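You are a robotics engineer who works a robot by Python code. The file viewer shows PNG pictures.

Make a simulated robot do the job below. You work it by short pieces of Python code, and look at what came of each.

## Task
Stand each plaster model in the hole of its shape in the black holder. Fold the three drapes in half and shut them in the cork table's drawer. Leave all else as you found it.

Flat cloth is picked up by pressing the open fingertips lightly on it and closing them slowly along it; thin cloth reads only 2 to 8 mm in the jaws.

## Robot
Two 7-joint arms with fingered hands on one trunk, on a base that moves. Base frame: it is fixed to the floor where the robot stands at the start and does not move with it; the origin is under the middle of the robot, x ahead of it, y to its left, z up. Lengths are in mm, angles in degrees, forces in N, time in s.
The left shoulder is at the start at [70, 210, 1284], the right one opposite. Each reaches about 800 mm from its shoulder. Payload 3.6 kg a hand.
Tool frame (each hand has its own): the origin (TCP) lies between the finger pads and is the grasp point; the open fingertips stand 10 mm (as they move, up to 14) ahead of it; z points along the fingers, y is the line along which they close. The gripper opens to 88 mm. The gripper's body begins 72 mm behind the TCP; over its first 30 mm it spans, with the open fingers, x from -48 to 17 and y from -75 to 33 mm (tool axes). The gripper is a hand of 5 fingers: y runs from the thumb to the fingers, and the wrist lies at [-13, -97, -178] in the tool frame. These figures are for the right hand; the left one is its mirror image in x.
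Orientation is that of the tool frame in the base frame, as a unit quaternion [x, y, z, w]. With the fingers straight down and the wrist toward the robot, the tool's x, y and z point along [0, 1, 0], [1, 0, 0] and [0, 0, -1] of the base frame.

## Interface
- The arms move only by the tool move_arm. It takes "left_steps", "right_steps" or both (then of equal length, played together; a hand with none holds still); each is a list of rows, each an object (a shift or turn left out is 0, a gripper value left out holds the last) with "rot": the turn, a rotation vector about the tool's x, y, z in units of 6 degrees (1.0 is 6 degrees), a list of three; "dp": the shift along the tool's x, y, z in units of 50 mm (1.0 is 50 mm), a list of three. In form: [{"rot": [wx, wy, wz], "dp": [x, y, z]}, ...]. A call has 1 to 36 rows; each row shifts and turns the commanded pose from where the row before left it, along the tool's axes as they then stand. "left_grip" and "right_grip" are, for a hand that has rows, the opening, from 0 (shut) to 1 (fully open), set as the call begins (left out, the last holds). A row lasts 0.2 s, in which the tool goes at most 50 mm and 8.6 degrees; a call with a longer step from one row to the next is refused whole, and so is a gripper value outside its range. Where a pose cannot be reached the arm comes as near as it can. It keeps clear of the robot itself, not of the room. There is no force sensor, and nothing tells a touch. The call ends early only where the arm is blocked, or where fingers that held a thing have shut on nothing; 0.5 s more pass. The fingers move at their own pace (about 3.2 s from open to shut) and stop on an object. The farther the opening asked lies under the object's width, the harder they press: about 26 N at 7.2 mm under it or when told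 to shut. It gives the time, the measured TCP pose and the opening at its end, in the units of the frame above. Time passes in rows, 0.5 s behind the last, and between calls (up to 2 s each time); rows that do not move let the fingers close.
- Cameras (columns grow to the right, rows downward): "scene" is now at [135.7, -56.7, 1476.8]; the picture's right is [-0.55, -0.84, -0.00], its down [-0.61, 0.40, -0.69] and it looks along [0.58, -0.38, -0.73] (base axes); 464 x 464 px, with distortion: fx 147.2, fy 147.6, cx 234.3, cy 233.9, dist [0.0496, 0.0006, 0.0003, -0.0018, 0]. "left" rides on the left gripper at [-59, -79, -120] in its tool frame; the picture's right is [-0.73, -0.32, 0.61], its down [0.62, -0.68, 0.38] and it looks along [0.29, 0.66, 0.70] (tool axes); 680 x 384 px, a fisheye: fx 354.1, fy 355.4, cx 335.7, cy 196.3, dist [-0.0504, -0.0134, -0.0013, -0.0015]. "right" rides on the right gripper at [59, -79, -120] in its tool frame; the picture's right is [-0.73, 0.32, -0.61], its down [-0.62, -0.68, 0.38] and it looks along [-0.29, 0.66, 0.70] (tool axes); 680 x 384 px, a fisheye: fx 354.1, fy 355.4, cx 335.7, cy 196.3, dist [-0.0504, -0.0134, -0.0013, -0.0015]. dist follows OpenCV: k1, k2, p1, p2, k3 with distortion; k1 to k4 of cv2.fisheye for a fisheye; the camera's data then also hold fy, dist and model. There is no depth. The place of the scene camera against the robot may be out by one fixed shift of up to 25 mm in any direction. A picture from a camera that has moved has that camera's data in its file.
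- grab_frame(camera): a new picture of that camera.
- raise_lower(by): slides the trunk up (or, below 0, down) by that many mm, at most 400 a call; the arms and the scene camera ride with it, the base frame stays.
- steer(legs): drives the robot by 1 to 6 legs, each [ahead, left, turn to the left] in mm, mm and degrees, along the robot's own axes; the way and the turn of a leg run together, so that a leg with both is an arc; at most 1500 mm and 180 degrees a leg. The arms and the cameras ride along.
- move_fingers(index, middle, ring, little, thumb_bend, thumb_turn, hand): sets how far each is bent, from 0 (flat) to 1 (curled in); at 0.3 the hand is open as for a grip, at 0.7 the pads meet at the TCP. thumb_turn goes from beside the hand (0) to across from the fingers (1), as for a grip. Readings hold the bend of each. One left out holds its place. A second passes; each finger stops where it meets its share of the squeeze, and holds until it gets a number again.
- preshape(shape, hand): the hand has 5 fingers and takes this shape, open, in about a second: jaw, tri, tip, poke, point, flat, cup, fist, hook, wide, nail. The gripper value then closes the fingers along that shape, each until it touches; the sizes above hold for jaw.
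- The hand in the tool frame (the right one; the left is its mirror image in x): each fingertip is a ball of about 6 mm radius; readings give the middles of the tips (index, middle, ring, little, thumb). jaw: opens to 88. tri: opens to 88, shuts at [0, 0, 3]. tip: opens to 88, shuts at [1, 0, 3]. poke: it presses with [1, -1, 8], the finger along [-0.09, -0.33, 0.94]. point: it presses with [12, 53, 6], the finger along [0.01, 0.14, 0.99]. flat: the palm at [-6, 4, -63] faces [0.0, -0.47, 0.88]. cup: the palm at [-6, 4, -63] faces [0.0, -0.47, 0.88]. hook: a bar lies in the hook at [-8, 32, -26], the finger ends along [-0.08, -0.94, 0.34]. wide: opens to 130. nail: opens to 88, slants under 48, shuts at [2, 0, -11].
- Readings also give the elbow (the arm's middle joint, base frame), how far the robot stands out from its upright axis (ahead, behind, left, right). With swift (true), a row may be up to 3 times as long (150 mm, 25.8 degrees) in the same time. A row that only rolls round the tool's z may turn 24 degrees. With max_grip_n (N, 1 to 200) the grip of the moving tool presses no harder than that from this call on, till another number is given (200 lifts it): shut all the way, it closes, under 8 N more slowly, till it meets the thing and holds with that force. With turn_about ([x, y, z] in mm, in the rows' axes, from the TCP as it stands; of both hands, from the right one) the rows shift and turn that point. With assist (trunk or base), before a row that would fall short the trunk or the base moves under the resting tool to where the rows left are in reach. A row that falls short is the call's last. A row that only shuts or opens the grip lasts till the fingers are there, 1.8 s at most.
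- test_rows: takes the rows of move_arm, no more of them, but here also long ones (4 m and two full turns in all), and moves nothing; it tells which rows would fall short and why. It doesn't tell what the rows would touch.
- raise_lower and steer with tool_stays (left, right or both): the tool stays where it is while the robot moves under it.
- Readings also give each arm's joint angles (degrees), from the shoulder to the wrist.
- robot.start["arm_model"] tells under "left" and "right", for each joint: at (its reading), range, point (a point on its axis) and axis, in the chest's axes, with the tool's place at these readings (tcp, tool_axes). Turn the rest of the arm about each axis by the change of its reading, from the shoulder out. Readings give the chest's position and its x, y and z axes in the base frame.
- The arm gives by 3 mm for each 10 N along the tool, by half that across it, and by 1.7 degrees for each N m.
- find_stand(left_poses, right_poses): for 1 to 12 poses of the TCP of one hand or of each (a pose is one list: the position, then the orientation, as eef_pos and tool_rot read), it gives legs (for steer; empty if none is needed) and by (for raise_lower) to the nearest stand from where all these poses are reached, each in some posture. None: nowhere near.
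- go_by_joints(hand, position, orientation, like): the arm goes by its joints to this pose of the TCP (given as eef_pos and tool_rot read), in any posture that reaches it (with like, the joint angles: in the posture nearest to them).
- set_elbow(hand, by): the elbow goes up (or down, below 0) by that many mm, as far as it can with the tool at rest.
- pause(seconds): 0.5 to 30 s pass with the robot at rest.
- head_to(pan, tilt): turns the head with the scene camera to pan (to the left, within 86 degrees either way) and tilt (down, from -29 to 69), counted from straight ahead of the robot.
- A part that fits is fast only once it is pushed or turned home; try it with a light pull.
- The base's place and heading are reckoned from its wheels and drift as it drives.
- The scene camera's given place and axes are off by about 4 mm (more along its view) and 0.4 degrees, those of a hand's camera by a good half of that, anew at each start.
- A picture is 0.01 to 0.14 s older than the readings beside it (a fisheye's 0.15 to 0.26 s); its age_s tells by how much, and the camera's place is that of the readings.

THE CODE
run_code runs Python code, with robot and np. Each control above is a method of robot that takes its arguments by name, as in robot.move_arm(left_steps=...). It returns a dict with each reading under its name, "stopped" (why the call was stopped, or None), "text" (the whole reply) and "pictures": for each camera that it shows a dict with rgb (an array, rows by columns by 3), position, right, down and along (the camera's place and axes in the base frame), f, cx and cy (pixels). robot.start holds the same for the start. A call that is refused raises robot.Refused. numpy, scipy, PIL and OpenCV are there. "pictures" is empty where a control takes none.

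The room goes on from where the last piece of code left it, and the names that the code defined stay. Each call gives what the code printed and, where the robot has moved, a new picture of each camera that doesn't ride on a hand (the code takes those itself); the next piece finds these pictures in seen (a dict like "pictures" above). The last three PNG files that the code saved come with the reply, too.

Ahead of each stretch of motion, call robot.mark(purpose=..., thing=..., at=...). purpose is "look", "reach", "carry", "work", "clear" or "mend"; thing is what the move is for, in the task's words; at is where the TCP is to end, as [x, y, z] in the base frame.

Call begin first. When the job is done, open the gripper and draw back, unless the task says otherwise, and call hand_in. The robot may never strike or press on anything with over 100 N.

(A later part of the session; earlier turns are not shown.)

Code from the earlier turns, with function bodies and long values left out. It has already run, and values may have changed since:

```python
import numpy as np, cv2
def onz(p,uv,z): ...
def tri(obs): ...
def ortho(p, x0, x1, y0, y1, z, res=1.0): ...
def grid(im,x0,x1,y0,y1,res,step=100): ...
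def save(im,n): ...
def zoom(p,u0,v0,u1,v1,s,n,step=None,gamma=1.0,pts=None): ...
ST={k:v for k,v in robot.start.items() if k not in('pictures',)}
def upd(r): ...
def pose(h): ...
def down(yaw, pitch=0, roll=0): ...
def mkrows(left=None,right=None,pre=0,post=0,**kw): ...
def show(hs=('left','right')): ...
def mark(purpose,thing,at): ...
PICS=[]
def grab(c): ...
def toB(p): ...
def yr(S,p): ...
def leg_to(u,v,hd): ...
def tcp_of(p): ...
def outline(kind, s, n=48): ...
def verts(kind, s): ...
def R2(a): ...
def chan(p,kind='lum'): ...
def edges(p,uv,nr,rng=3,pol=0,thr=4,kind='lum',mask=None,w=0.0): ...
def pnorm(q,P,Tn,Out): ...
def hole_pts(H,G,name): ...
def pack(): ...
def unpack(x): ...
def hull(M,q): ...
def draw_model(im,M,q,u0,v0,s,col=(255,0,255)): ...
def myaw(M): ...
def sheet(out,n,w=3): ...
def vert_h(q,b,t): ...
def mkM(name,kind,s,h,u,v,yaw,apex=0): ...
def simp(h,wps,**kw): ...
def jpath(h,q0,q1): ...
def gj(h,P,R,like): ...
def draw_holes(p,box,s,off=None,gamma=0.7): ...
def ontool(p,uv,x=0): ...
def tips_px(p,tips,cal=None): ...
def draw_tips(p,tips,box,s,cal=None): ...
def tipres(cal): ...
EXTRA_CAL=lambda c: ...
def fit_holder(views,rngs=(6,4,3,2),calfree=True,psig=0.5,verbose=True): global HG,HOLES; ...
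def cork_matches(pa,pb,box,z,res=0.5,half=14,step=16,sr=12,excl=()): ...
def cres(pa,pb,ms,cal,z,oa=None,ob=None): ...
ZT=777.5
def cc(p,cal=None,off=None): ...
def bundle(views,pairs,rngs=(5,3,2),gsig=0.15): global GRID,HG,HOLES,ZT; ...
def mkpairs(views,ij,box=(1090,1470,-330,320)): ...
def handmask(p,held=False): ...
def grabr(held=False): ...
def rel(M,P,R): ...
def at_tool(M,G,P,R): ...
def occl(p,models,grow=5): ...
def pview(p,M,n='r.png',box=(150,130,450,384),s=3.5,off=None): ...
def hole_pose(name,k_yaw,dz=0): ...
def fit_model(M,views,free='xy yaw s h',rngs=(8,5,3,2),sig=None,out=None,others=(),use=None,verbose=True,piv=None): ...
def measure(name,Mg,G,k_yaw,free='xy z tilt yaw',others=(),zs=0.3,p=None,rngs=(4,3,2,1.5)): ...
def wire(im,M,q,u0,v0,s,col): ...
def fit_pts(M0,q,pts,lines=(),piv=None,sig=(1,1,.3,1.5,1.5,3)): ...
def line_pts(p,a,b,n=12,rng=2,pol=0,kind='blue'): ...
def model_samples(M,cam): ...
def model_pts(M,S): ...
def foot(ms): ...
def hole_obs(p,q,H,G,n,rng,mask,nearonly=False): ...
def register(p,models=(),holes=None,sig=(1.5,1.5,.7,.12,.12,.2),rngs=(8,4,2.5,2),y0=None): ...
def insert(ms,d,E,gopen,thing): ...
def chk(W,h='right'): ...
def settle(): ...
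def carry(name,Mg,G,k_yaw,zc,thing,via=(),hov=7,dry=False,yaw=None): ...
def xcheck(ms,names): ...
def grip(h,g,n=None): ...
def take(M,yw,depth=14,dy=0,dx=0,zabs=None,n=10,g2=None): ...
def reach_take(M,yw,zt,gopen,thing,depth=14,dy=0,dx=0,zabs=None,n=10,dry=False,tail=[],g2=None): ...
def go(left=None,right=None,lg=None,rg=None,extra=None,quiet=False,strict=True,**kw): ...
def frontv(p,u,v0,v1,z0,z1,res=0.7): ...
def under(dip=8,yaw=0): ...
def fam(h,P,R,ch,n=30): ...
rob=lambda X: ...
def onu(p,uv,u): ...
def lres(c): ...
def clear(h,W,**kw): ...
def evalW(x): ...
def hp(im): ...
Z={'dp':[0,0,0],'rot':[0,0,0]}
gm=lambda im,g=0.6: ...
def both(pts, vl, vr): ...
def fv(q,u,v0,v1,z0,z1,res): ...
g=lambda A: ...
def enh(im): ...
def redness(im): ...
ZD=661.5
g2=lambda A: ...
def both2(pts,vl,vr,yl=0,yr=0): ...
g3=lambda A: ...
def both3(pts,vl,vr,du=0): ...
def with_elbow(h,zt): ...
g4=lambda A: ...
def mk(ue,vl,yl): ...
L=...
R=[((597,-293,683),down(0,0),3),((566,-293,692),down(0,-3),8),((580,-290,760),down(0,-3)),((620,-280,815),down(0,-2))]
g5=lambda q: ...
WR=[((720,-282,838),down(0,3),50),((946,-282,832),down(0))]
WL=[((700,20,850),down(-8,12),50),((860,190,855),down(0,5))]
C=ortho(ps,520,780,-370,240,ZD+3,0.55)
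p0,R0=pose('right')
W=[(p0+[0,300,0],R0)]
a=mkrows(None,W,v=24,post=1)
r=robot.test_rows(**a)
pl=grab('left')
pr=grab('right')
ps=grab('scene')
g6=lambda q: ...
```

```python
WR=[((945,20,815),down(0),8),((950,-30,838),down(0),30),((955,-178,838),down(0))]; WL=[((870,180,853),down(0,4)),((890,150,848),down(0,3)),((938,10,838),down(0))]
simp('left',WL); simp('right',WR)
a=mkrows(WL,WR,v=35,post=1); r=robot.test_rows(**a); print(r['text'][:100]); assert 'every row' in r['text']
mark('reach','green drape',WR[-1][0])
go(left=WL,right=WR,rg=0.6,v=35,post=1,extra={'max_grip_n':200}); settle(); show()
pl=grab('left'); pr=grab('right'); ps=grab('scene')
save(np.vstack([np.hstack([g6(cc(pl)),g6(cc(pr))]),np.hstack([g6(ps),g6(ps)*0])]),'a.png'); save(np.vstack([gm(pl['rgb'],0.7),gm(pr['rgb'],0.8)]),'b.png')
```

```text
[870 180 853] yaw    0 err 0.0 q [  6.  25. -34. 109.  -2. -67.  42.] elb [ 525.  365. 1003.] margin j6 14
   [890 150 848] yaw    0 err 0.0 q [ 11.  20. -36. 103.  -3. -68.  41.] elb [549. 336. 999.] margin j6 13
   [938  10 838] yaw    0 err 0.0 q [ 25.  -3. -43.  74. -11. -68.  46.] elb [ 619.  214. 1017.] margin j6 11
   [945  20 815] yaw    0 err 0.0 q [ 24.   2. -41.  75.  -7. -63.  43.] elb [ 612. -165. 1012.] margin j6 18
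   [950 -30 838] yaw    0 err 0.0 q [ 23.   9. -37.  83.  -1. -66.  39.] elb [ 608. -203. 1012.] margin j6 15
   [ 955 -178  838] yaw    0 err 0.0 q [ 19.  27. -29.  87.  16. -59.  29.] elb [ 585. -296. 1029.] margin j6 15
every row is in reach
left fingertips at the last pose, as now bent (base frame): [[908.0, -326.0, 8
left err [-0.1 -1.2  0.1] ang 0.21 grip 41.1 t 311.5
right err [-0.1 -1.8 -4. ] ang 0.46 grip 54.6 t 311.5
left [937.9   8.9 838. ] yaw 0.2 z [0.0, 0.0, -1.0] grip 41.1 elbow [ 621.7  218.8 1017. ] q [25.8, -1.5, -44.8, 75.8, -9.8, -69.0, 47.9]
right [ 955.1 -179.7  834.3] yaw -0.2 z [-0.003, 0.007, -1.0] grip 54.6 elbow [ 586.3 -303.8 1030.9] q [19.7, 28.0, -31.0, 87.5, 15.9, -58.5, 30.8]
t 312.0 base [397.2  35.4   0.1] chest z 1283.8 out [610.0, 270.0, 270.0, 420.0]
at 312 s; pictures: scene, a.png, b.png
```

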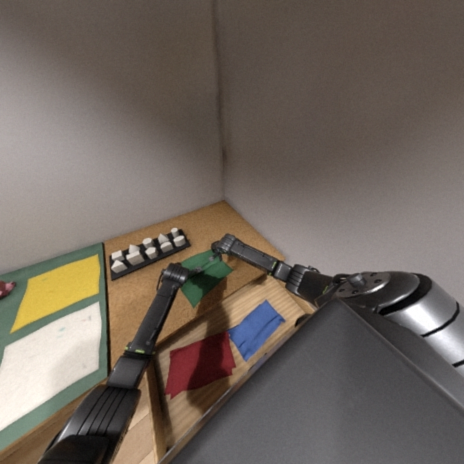

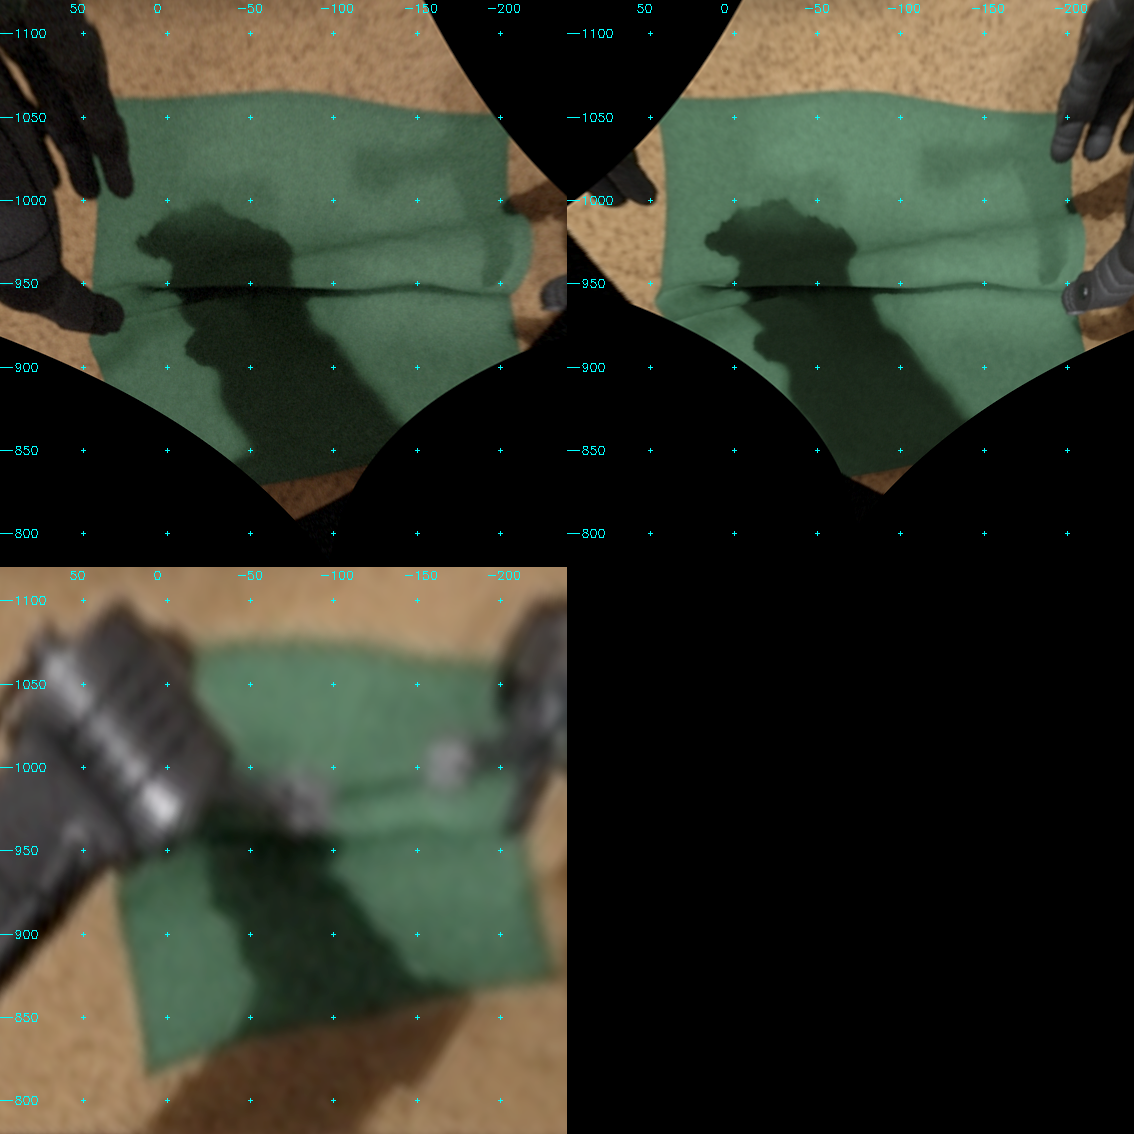

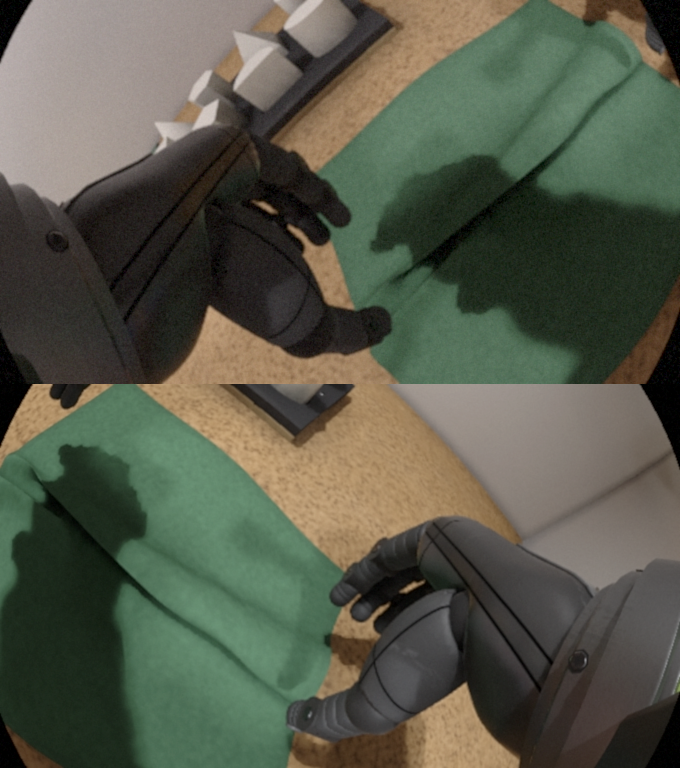

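```python
mark('mend','green drape',(830,-175,788))
go(right=[((897,-190,803),down(0,0.3),8),((895,-190,788),down(0,0.3))],rg=0.3,vs=[18,7],post=0)
p0,R0=pose('right')
go(right=[(p0+[-66,15,0],R0)],v=14,post=1); show()
pl=grab('left'); pr=grab('right'); ps=grab('scene')
g6=lambda q:grid(gm(ortho(q,760,1100,-240,100,ZT+1.5,0.6),0.8),760,1100,-240,100,0.6,50)
save(np.vstack([np.hstack([g6(cc(pl)),g6(cc(pr))]),np.hstack([g6(ps),g6(ps)*0])]),'a.png'); save(np.vstack([gm(pl['rgb'],0.7),gm(pr['rgb'],0.8)]),'b.png')
```

```text
right err [ 0.3 -0.3  2.5] ang 0.52 grip 26.4 t 313.9
right err [ 0.7 -0.8  0.3] ang 0.16 grip 27.3 t 315.8
left [938.1   8.7 838.3] yaw 0.2 z [0.003, 0.0, -1.0] grip 41.1 elbow [ 622.   217.9 1018. ] q [25.9, -1.6, -44.8, 75.4, -9.8, -68.9, 47.8]
right [ 830.  -176.1  790.8] yaw 0.2 z [0.01, -0.002, -1.0] grip 27.3 elbow [ 480.4 -331.7 1020. ] q [-3.2, 33.7, -29.2, 105.3, 3.4, -54.3, 41.0]
t 315.8 base [397.2  35.4   0.1] chest z 1284.2 out [590.0, 270.0, 270.0, 450.0]
at 316 s; pictures: scene, a.png, b.png
```

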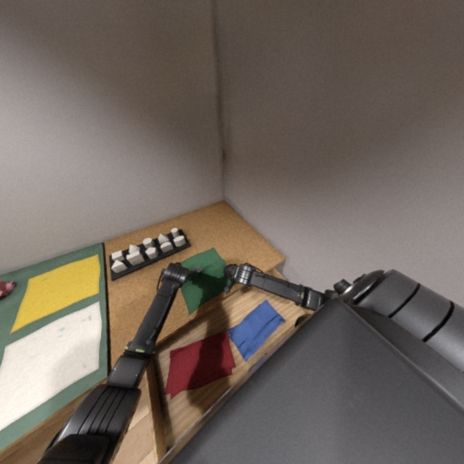

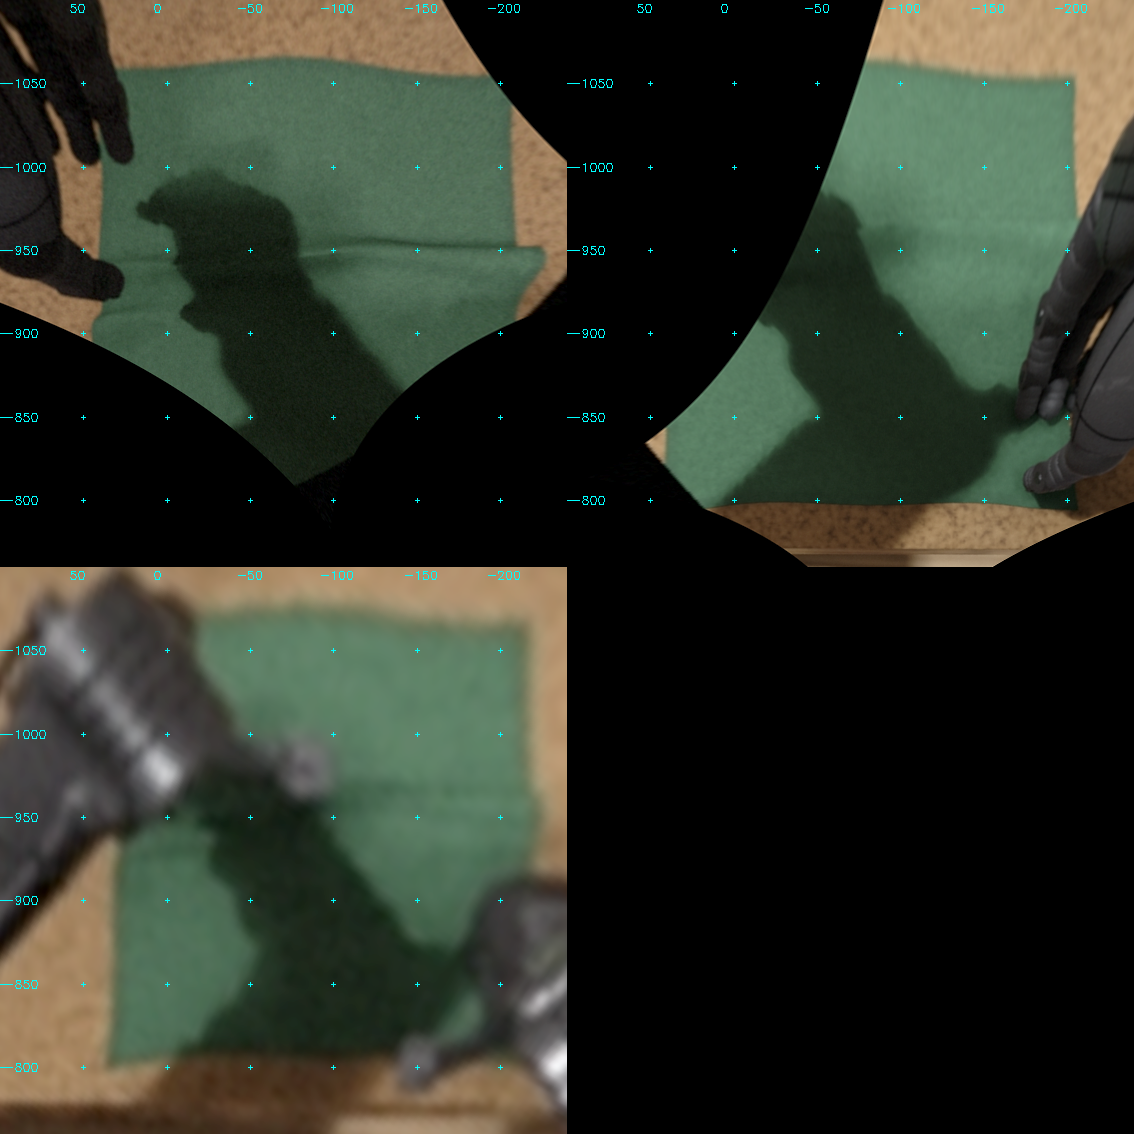

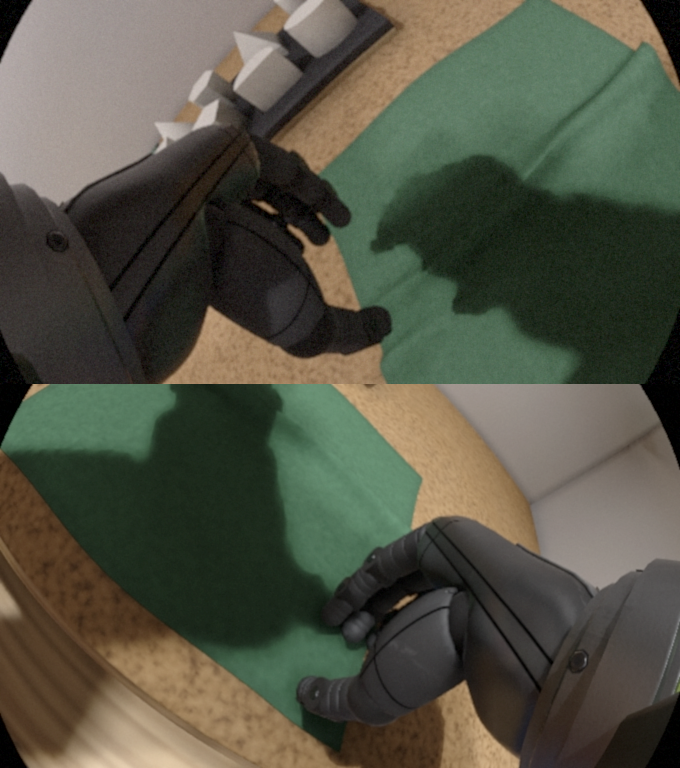

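```python
WR=[((832,-176,812),down(0),8),((880,-178,824),down(0),25),((925.5,-180,815),down(0),10),((925.5,-180,800),down(0,0.2),0)]
WL=[((936,10,834),down(0)),((932,12,826),down(0)),((927,14,815),down(0),10),((927,14,800),down(0,0.2),0)]
mark('reach','green drape',(925.5,-180,788))
go(left=WL,right=WR,lg=0.45,rg=0.5,v=22,post=0)
go(left=[((927,14,788),down(0,0.2))],right=[((925.5,-180,788),down(0,0.2))],v=7,post=0)
print(ST['left_fingertips'],ST['right_fingertips'])
mark('work','green drape',(925.5,-180,788))
r=upd(robot.move_arm(left_steps=[Z],right_steps=[Z],left_grip=0.0,right_grip=0.0,max_grip_n=200))
print(r['stopped']); show(); print(ST['left_fingertips'],ST['right_fingertips'])
pl=grab('left'); pr=grab('right'); ps=grab('scene')
save(np.vstack([np.hstack([g6(cc(pl)),g6(cc(pr))]),np.hstack([g6(ps),g6(ps)*0])]),'a.png'); save(np.vstack([gm(pl['rgb'],0.7),gm(pr['rgb'],0.8)]),'b.png')
```

```text
left err [-0.2  0.3 -0.4] ang 0.40 grip 39.9 t 317.7
right err [-0.8  0.7 -2.4] ang 0.62 grip 43.8 t 317.7
left err [0.3 0.2 2.2] ang 0.24 grip 40.2 t 318.5
right err [-0.4  0.2  2.3] ang 0.38 grip 44.1 t 318.5
[[-5.2, 24.8, 3.9], [9.4, 26.4, 3.1], [24.0, 27.4, -0.2], [34.3, 28.2, -10.4], [-0.8, -26.4, 1.8]] [[5.3, 28.7, 3.4], [-9.0, 28.1, 2.8], [-23.9, 27.5, -0.2], [-36.3, 29.4, -9.5], [-0.3, -29.8, 1.8]]
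None
left [928.5  13.5 791.5] yaw 0.2 z [0.006, -0.002, -1.0] grip 0.0 elbow [ 610.6  216.9 1012. ] q [23.6, -1.9, -45.4, 68.7, -12.9, -60.8, 51.1]
right [ 925.5 -179.7  790.1] yaw -0.2 z [0.009, -0.001, -1.0] grip 0.0 elbow [ 559.3 -299.8 1018. ] q [13.5, 27.2, -30.9, 86.0, 10.9, -51.8, 32.8]
t 321.5 base [397.2  35.4   0.1] chest z 1284.2 out [560.0, 270.0, 270.0, 410.0]
[[-5.2, 5.9, 3.7], [9.0, -0.5, 3.5], [23.0, -1.7, 0.0], [35.5, -0.3, -10.4], [0.3, -3.3, 2.9]] [[5.2, -3.1, 0.8], [-8.9, -4.1, 0.9], [-23.0, -2.3, -0.2], [-35.9, 0.8, -9.7], [0.5, -12.8, 2.0]]
at 321 s; pictures: scene, a.png, b.png
```

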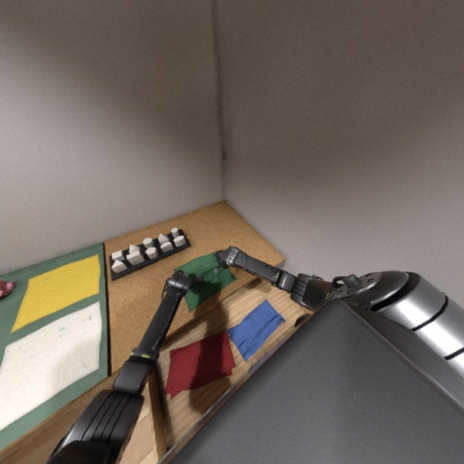

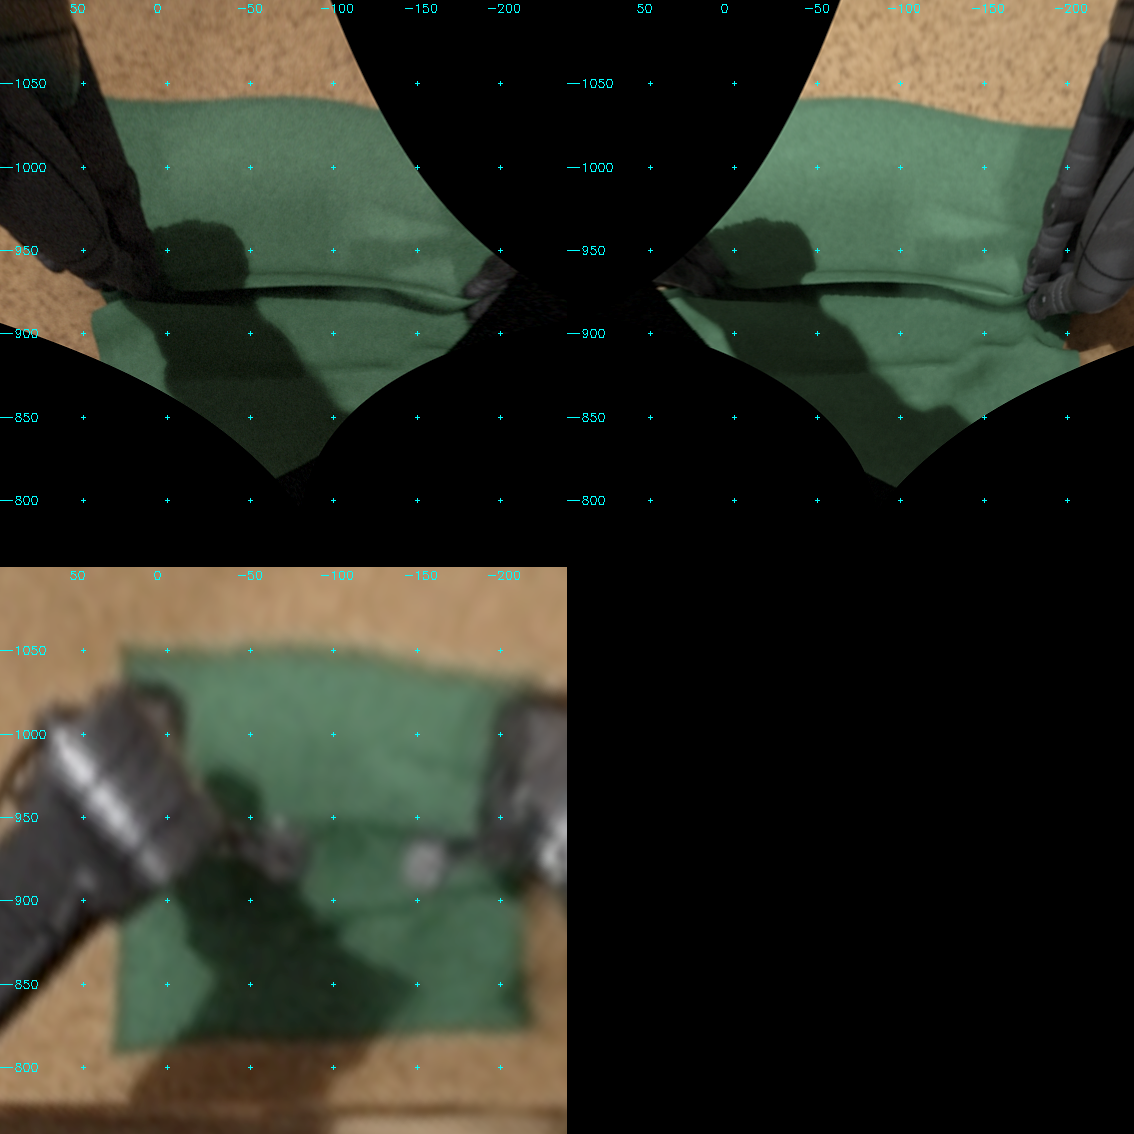

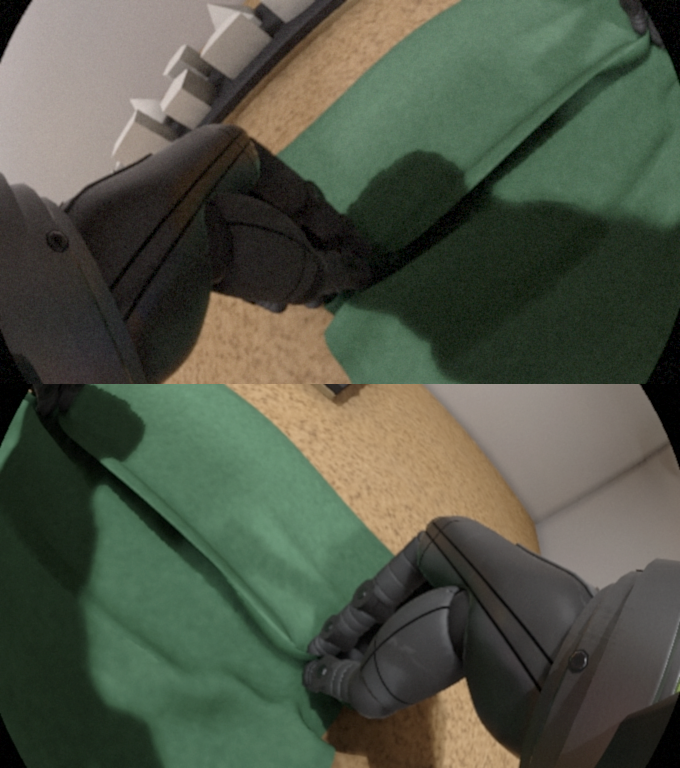

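```python
mark('work','green drape',(900,-130,930))
go(left=[((926,13.5,838),down(0,4))],right=[((928,-179.7,838),down(0,4))],v=14,post=1)
pl=grab('left'); pr=grab('right'); save(np.vstack([gm(pl['rgb'],0.7),pr['rgb']]),'a.png'); show(); print(ST['left_fingertips'],ST['right_fingertips'])
zoom(pl,260,170,480,384,4,'b.png',gamma=0.5); zoom(pr,0,0,160,120,5,'c.png',gamma=0.6)
```

```text
left err [-1.6  0.4 -3.2] ang 0.27 grip 0.0 t 323.1
right err [-0.2 -0.9 -1.8] ang 0.24 grip 0.0 t 323.1
left [924.4  13.9 834.8] yaw 0.1 z [0.066, -0.003, -0.998] grip 0.0 elbow [ 601.1  228.4 1006. ] q [21.4, 0.4, -45.4, 80.7, -14.6, -67.2, 49.8]
right [ 927.8 -180.6  836.2] yaw -0.2 z [0.07, 0.002, -0.998] grip 0.0 elbow [ 551.8 -317.4 1025. ] q [12.4, 30.6, -29.6, 95.9, 10.4, -56.0, 35.1]
t 323.1 base [397.2  35.4   0.1] chest z 1284.3 out [560.0, 270.0, 280.0, 430.0]
[[-5.2, 5.9, 3.7], [9.0, -0.5, 3.5], [23.0, -1.7, 0.0], [35.5, -0.3, -10.4], [0.3, -3.3, 2.9]] [[4.9, -2.8, 1.4], [-8.9, -4.1, 0.9], [-23.0, -2.3, -0.2], [-35.9, 0.8, -9.7], [-0.2, -11.3, 1.9]]
at 323 s; pictures: scene, a.png, b.png, c.png
```

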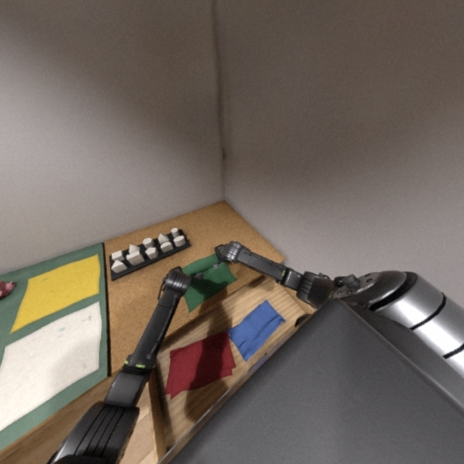

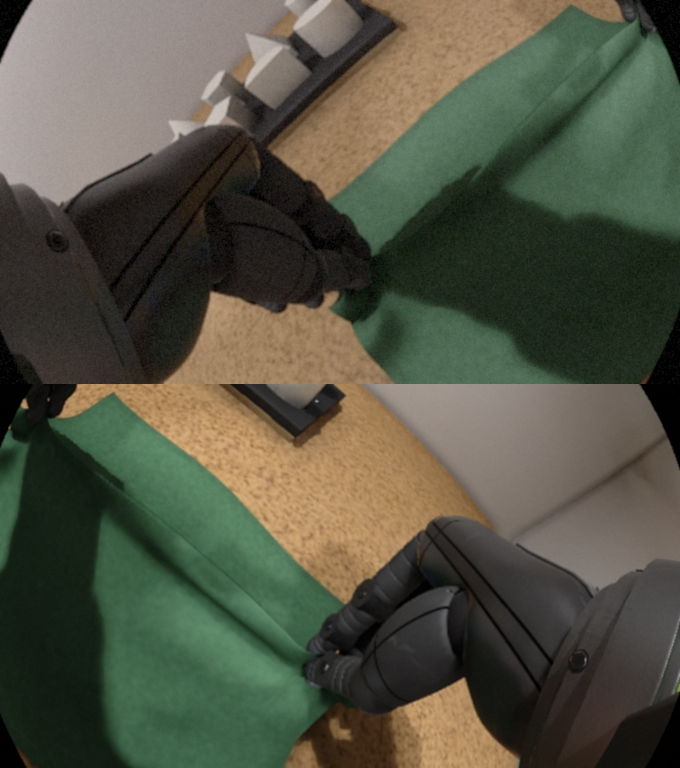

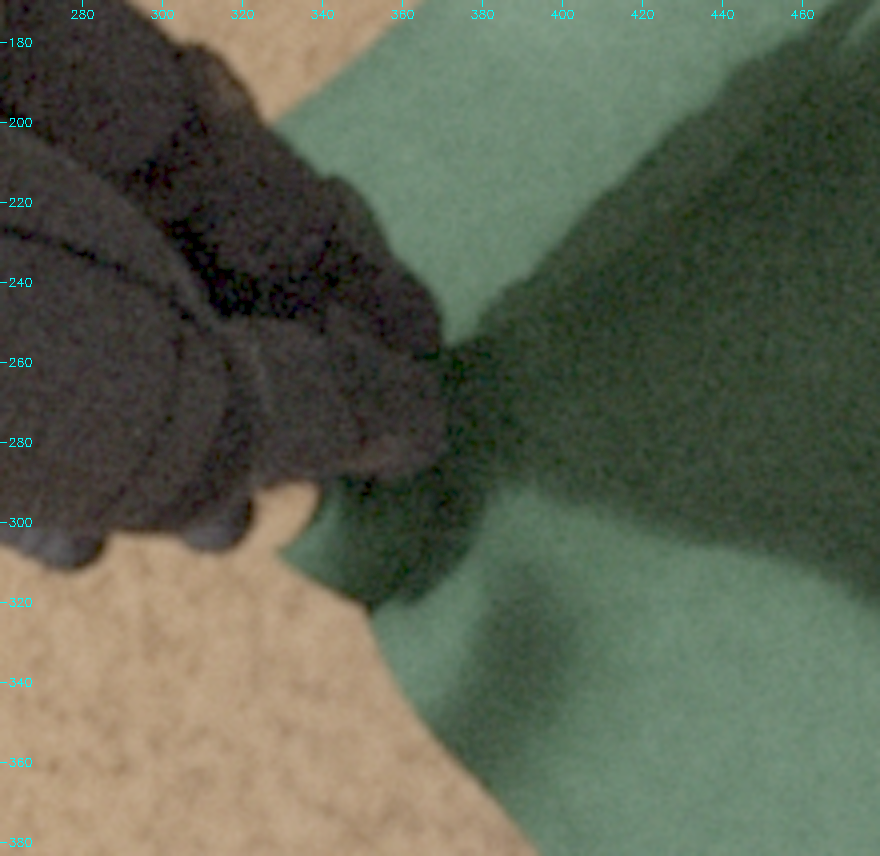

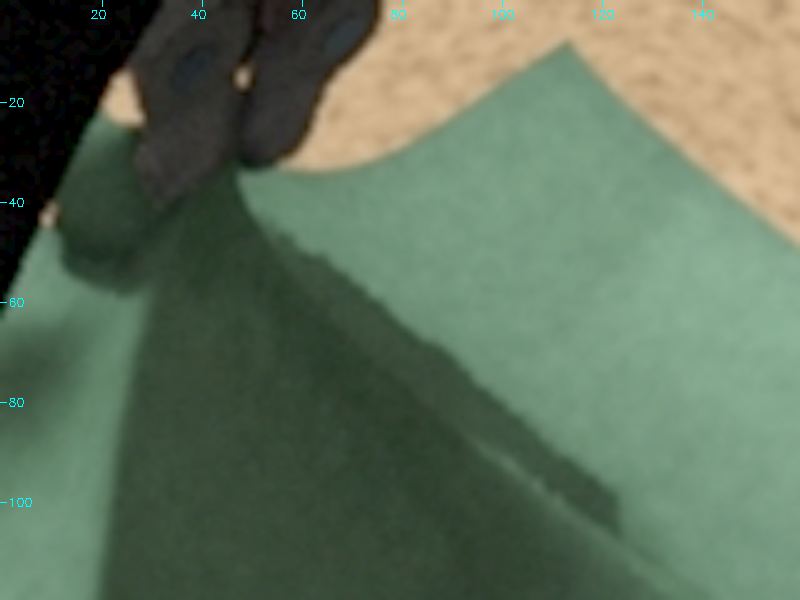

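```python
ps=grab('scene')
save(np.vstack([np.hstack([g6(cc(pl)),g6(cc(pr))]),np.hstack([g6(ps),g6(PICS[[p['i'] for p in PICS if p['cam']=='scene'][-2]])])]),'a.png')
QL,QR=cc(pl),cc(pr)
print(tri([(QL,(329,308)),(QR,(20,23))]), tri([(QL,(353,322)),(QR,(12,47))]))
P,R_=pose('left'); print(np.round(P+np.array(ST['left_fingertips'])@R_.T,1))
```

```text
(array([921.5,  39.7, 820.4]), [1.3, 1.1]) (array([915.3,  37.9, 806.4]), [1.7, 1.5])
[[930.5   8.7 831.5]
 [924.1  22.9 831.3]
 [922.7  36.9 834.6]
 [923.3  49.4 845.1]
 [921.3  14.2 831.7]]
at 323 s; pictures: a.png
```

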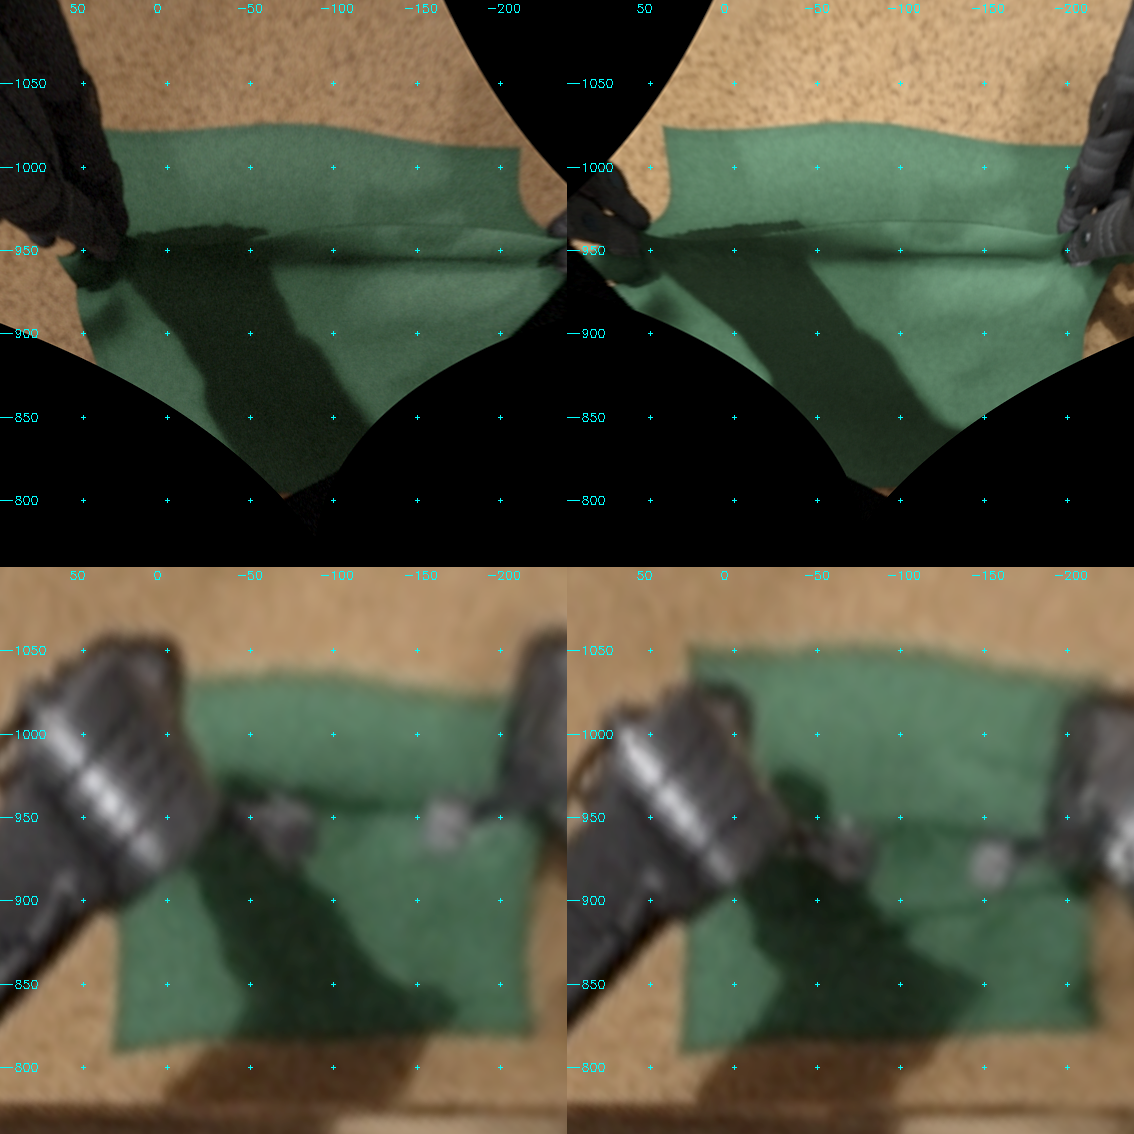

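```python
L=[((905,25,900),down(0,13)),((885,85,955),down(0,24))]; R=[((908,-168,900),down(0,11)),((888,-108,955),down(0,20))]
simp('left',L); simp('right',R)
a=mkrows(L,R,v=18,post=2); r=robot.test_rows(**a); print(r['text'][:100]); assert 'every row' in r['text']
mark('carry','green drape',R[-1][0])
go(left=L,right=R,v=18,post=2); settle(); show(); print(ST['left_fingertips'],ST['right_fingertips'])
pl=grab('left'); pr=grab('right'); save(np.vstack([gm(pl['rgb'],0.7),gm(pr['rgb'],0.8)]),'a.png')
ps=grab('scene'); zoom(ps,110,210,270,370,5,'b.png')
save(np.hstack([fv(cc(p),885,-170,150,750,990,0.6) for p in(pl,pr)]),'c.png')
```

```text
[905  25 900] yaw    0 err 0.0 q [ 17.   5. -47.  98. -21. -73.  50.] elb [580. 253. 997.] margin j6 8
   [885  85 955] yaw    0 err 0.0 q [ 11.  16. -46. 117. -26. -72.  51.] elb [548. 315. 993.] margin j6 8
   [ 908 -168  900] yaw    0 err 0.2 q [  8.  34. -27. 111.   5. -61.  39.] elb [ 529. -331. 1027.] margin j6 20
   [ 888 -108  955] yaw    0 err 0.0 q [  5.  27. -31. 123. -10. -67.  43.] elb [ 519. -300. 1009.] margin j6 14
every row is in reach
left fingertips at the last pose, as now bent (base frame): [[866.0, -230.0, 9
left err [ 0.4  0.3 -0.4] ang 0.17 grip 0.0 t 325.5
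right err [ 0.5  0.4 -0.2] ang 0.27 grip 0.0 t 325.5
left [885.5  85.1 954.7] yaw -0.2 z [0.407, 0.001, -0.913] grip 0.0 elbow [538.2 307.6 990. ] q [9.0, 14.9, -43.5, 117.9, -26.8, -71.0, 48.3]
right [ 888.4 -107.7  954.8] yaw -0.1 z [0.338, 0.001, -0.941] grip 0.0 elbow [ 518.1 -297.8 1007. ] q [4.8, 26.7, -30.2, 123.8, -9.7, -67.8, 42.3]
t 326.2 base [397.2  35.4   0.1] chest z 1284.0 out [510.0, 270.0, 340.0, 410.0]
[[-5.2, 5.9, 3.7], [9.5, -0.9, 4.5], [23.0, -1.7, 0.0], [35.5, -0.3, -10.4], [0.3, -2.2, 2.6]] [[4.9, -2.8, 1.4], [-9.3, -3.9, 0.3], [-23.0, -2.3, -0.2], [-35.9, 0.8, -9.7], [0.4, -10.3, 1.8]]
at 328 s; pictures: scene, a.png, b.png, c.png
```

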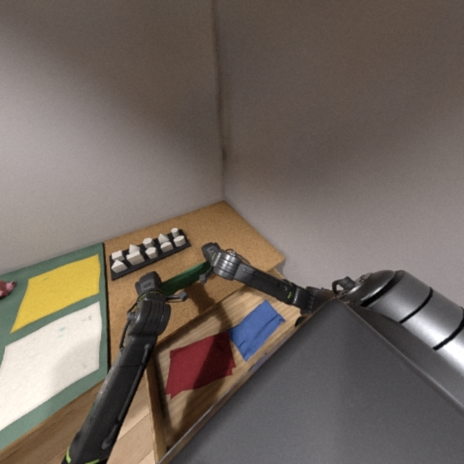

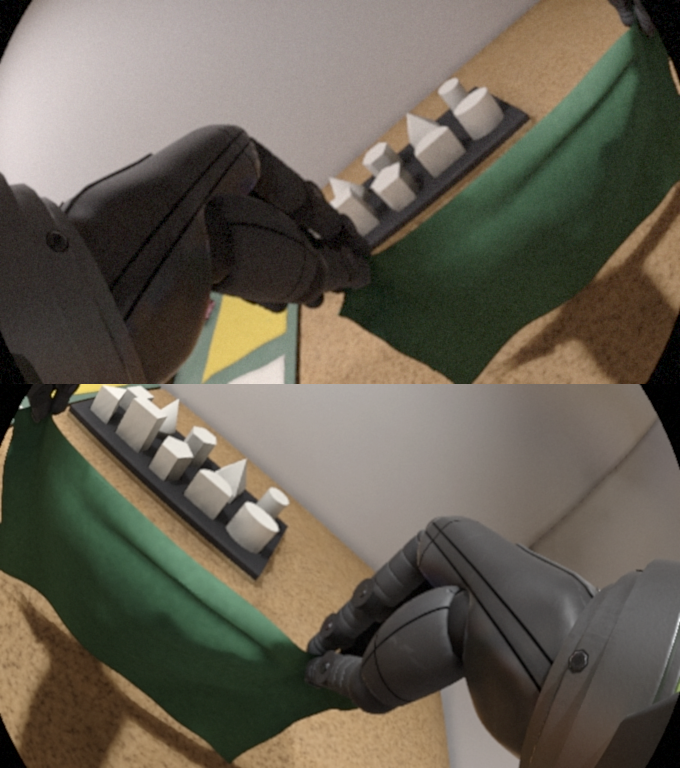

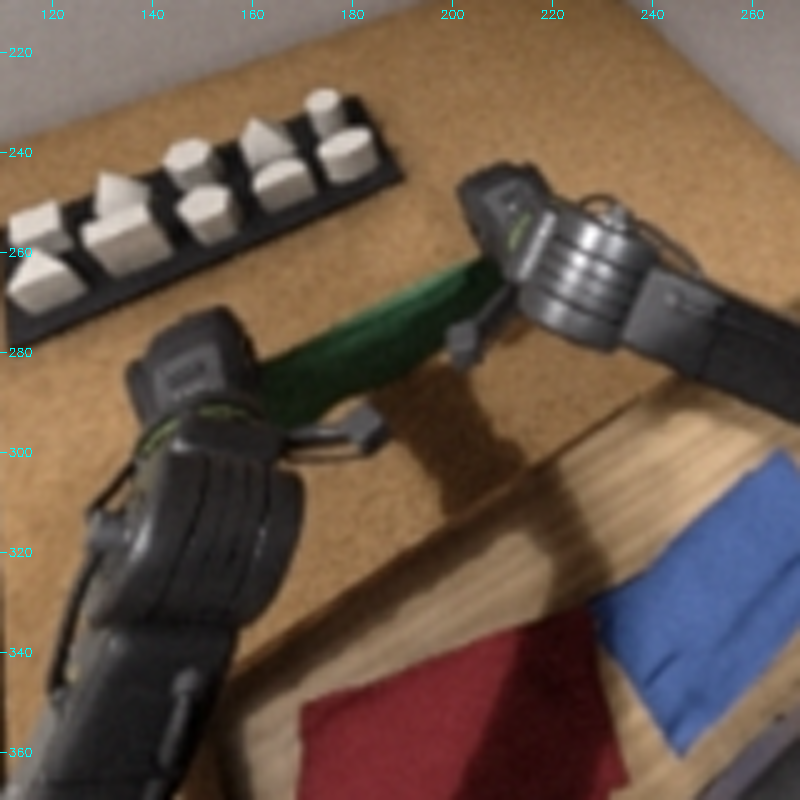

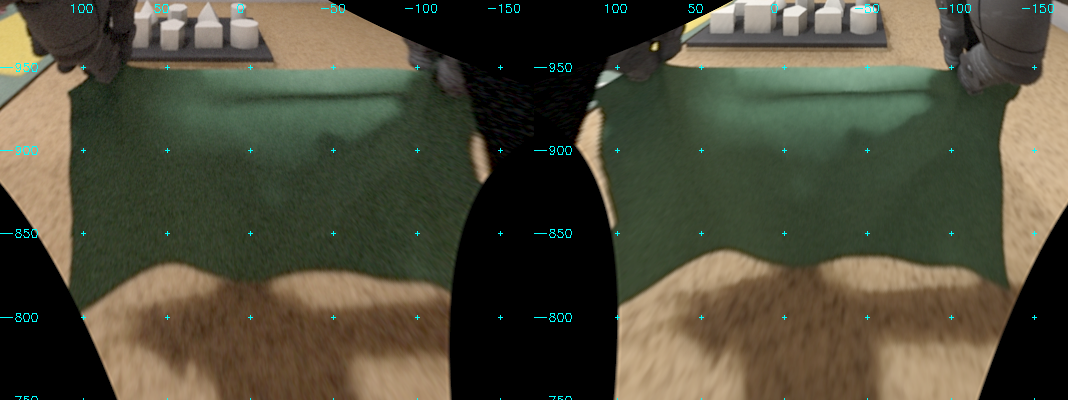

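```python
def bothg(pts):
    L=[((p[0]-1,p[1],p[2]),down(0,p[3]+2))+tuple(p[4:]) for p in pts]; R=[((p[0]+2,p[1]-193,p[2]),down(0,p[3]))+tuple(p[4:]) for p in pts]
    return L,R
L,R=bothg([(745,150,950,24,40),(738,152,835,15,8),(706,152,808,12)])
simp('left',L); simp('right',R)
a=mkrows(L,R,vs=[26,20,9],post=1); r=robot.test_rows(**a); print(r['text'][:100]); assert 'every row' in r['text']
mark('carry','green drape',(620,-41,686))
go(left=L,right=R,vs=[26,20,9],post=1); show()
pl=grab('left'); pr=grab('right'); save(np.vstack([gm(pl['rgb'],0.6),gm(pr['rgb'],0.7)]),'a.png')
ps=grab('scene'); zoom(ps,130,290,270,430,6,'b.png',gamma=0.7)
```

```text
[744 150 950] yaw    0 err 0.0 q [-17.  33. -45. 140. -43. -68.  59.] elb [ 411.  397. 1020.] margin j4 4
   [737 152 835] yaw    0 err 0.0 q [-17.  31. -45. 122. -40. -59.  67.] elb [ 411.  391. 1016.] margin j4 6
   [705 152 808] yaw    0 err 0.0 q [-20.  31. -46. 120. -42. -57.  70.] elb [ 394.  391. 1021.] margin j6 23
   [747 -43 950] yaw    0 err 0.0 q [-17.  23. -44. 138. -42. -68.  50.] elb [ 401. -271. 1001.] margin j4 6
   [740 -41 835] yaw    0 err 0.0 q [-17.  22. -43. 120. -39. -59.  59.] elb [ 402. -268. 1000.] margin j4 9
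   [708 -41 808] yaw    0 err 0.0 q [-21.  22. -44. 118. -41. -58.  62.] elb [ 384. -270. 1005.] margin j6 22
every row is in reach
left fingertips at the last pose, as now bent (base frame): [[719.0, -105.0, 8
left err [-0.6  0.4  0.3] ang 0.04 grip 0.0 t 334.4
right err [-0.2 -0.2 -0.7] ang 0.52 grip 0.0 t 334.4
left [704.4 152.4 808.3] yaw -0.0 z [0.242, -0.0, -0.97] grip 0.0 elbow [ 376.6  377.6 1021. ] q [-24.0, 28.6, -41.5, 119.7, -42.6, -54.1, 66.6]
right [707.8 -41.2 807.3] yaw 0.4 z [0.213, -0.003, -0.977] grip 0.0 elbow [ 385.5 -272.6 1005. ] q [-20.8, 22.7, -44.8, 117.4, -42.0, -57.8, 62.4]
t 334.4 base [397.2  35.4   0.1] chest z 1284.4 out [340.0, 270.0, 410.0, 380.0]
at 336 s; pictures: scene, a.png, b.png
```

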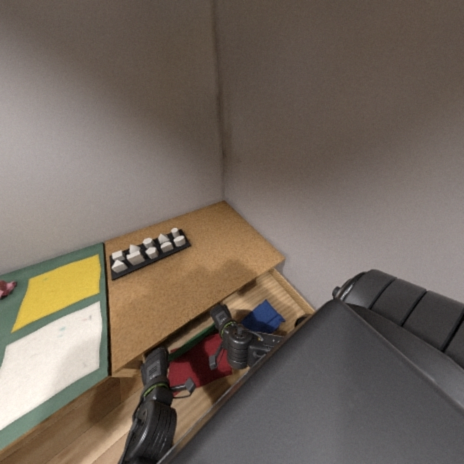

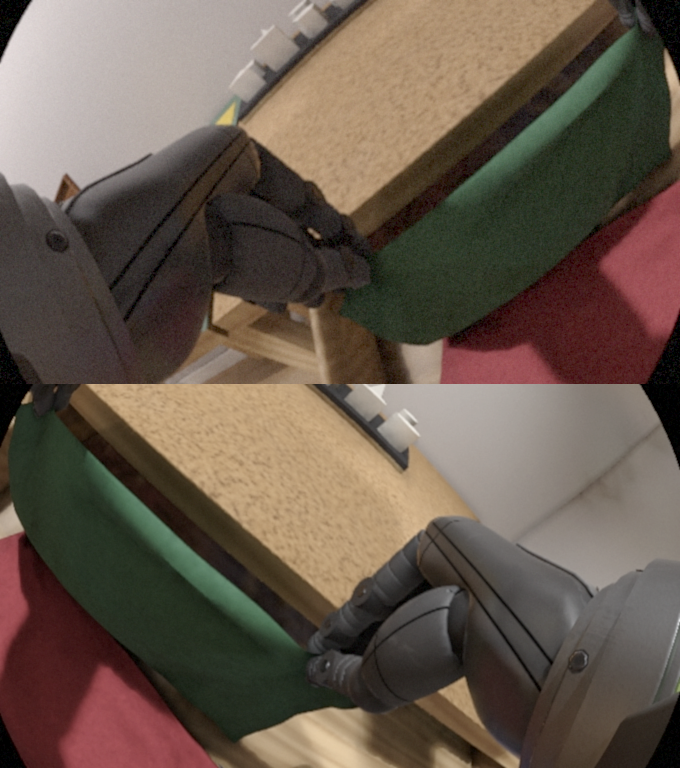

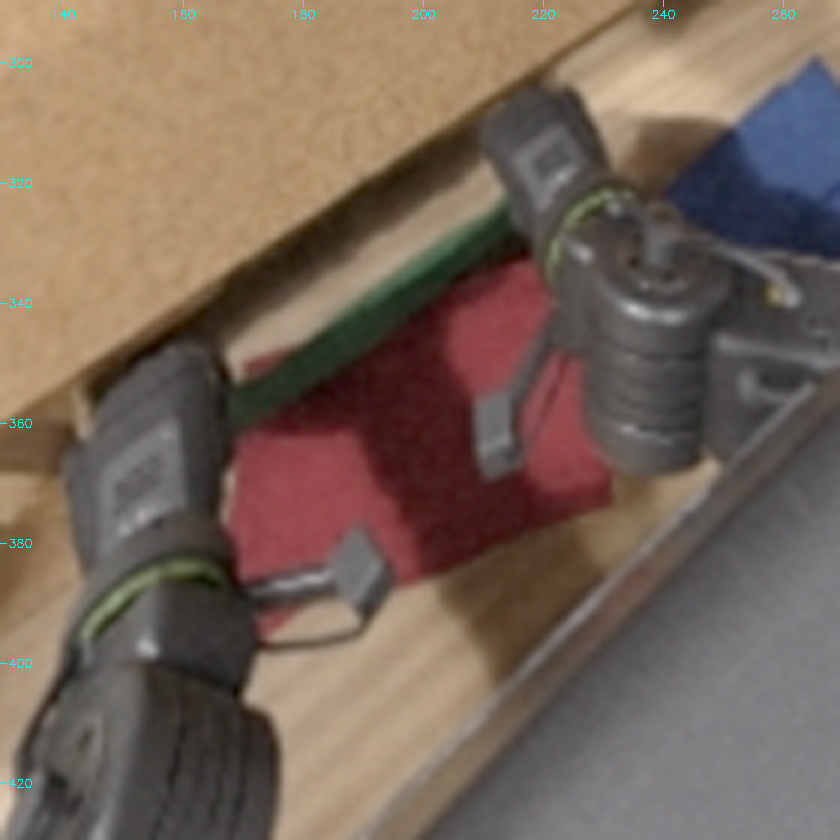

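```python
QL,QR=cc(pl),cc(pr)
print(tri([(QL,(670,158)),(QR,(235,357))]), np.round(onz(QR,np.array([[235,357]]),663)),np.round(onz(QR,np.array([[235,357]]),675)))
zoom(pr,100,220,380,384,4,'a.png',gamma=0.6)
zoom(pl,330,150,680,384,3,'b.png',gamma=0.5)
```

```text
(array([708.1, -71.2, 658.5]), [3.0, 3.1]) [[709. -70. 663.]] [[704. -66. 675.]]
at 336 s; pictures: a.png, b.png
```

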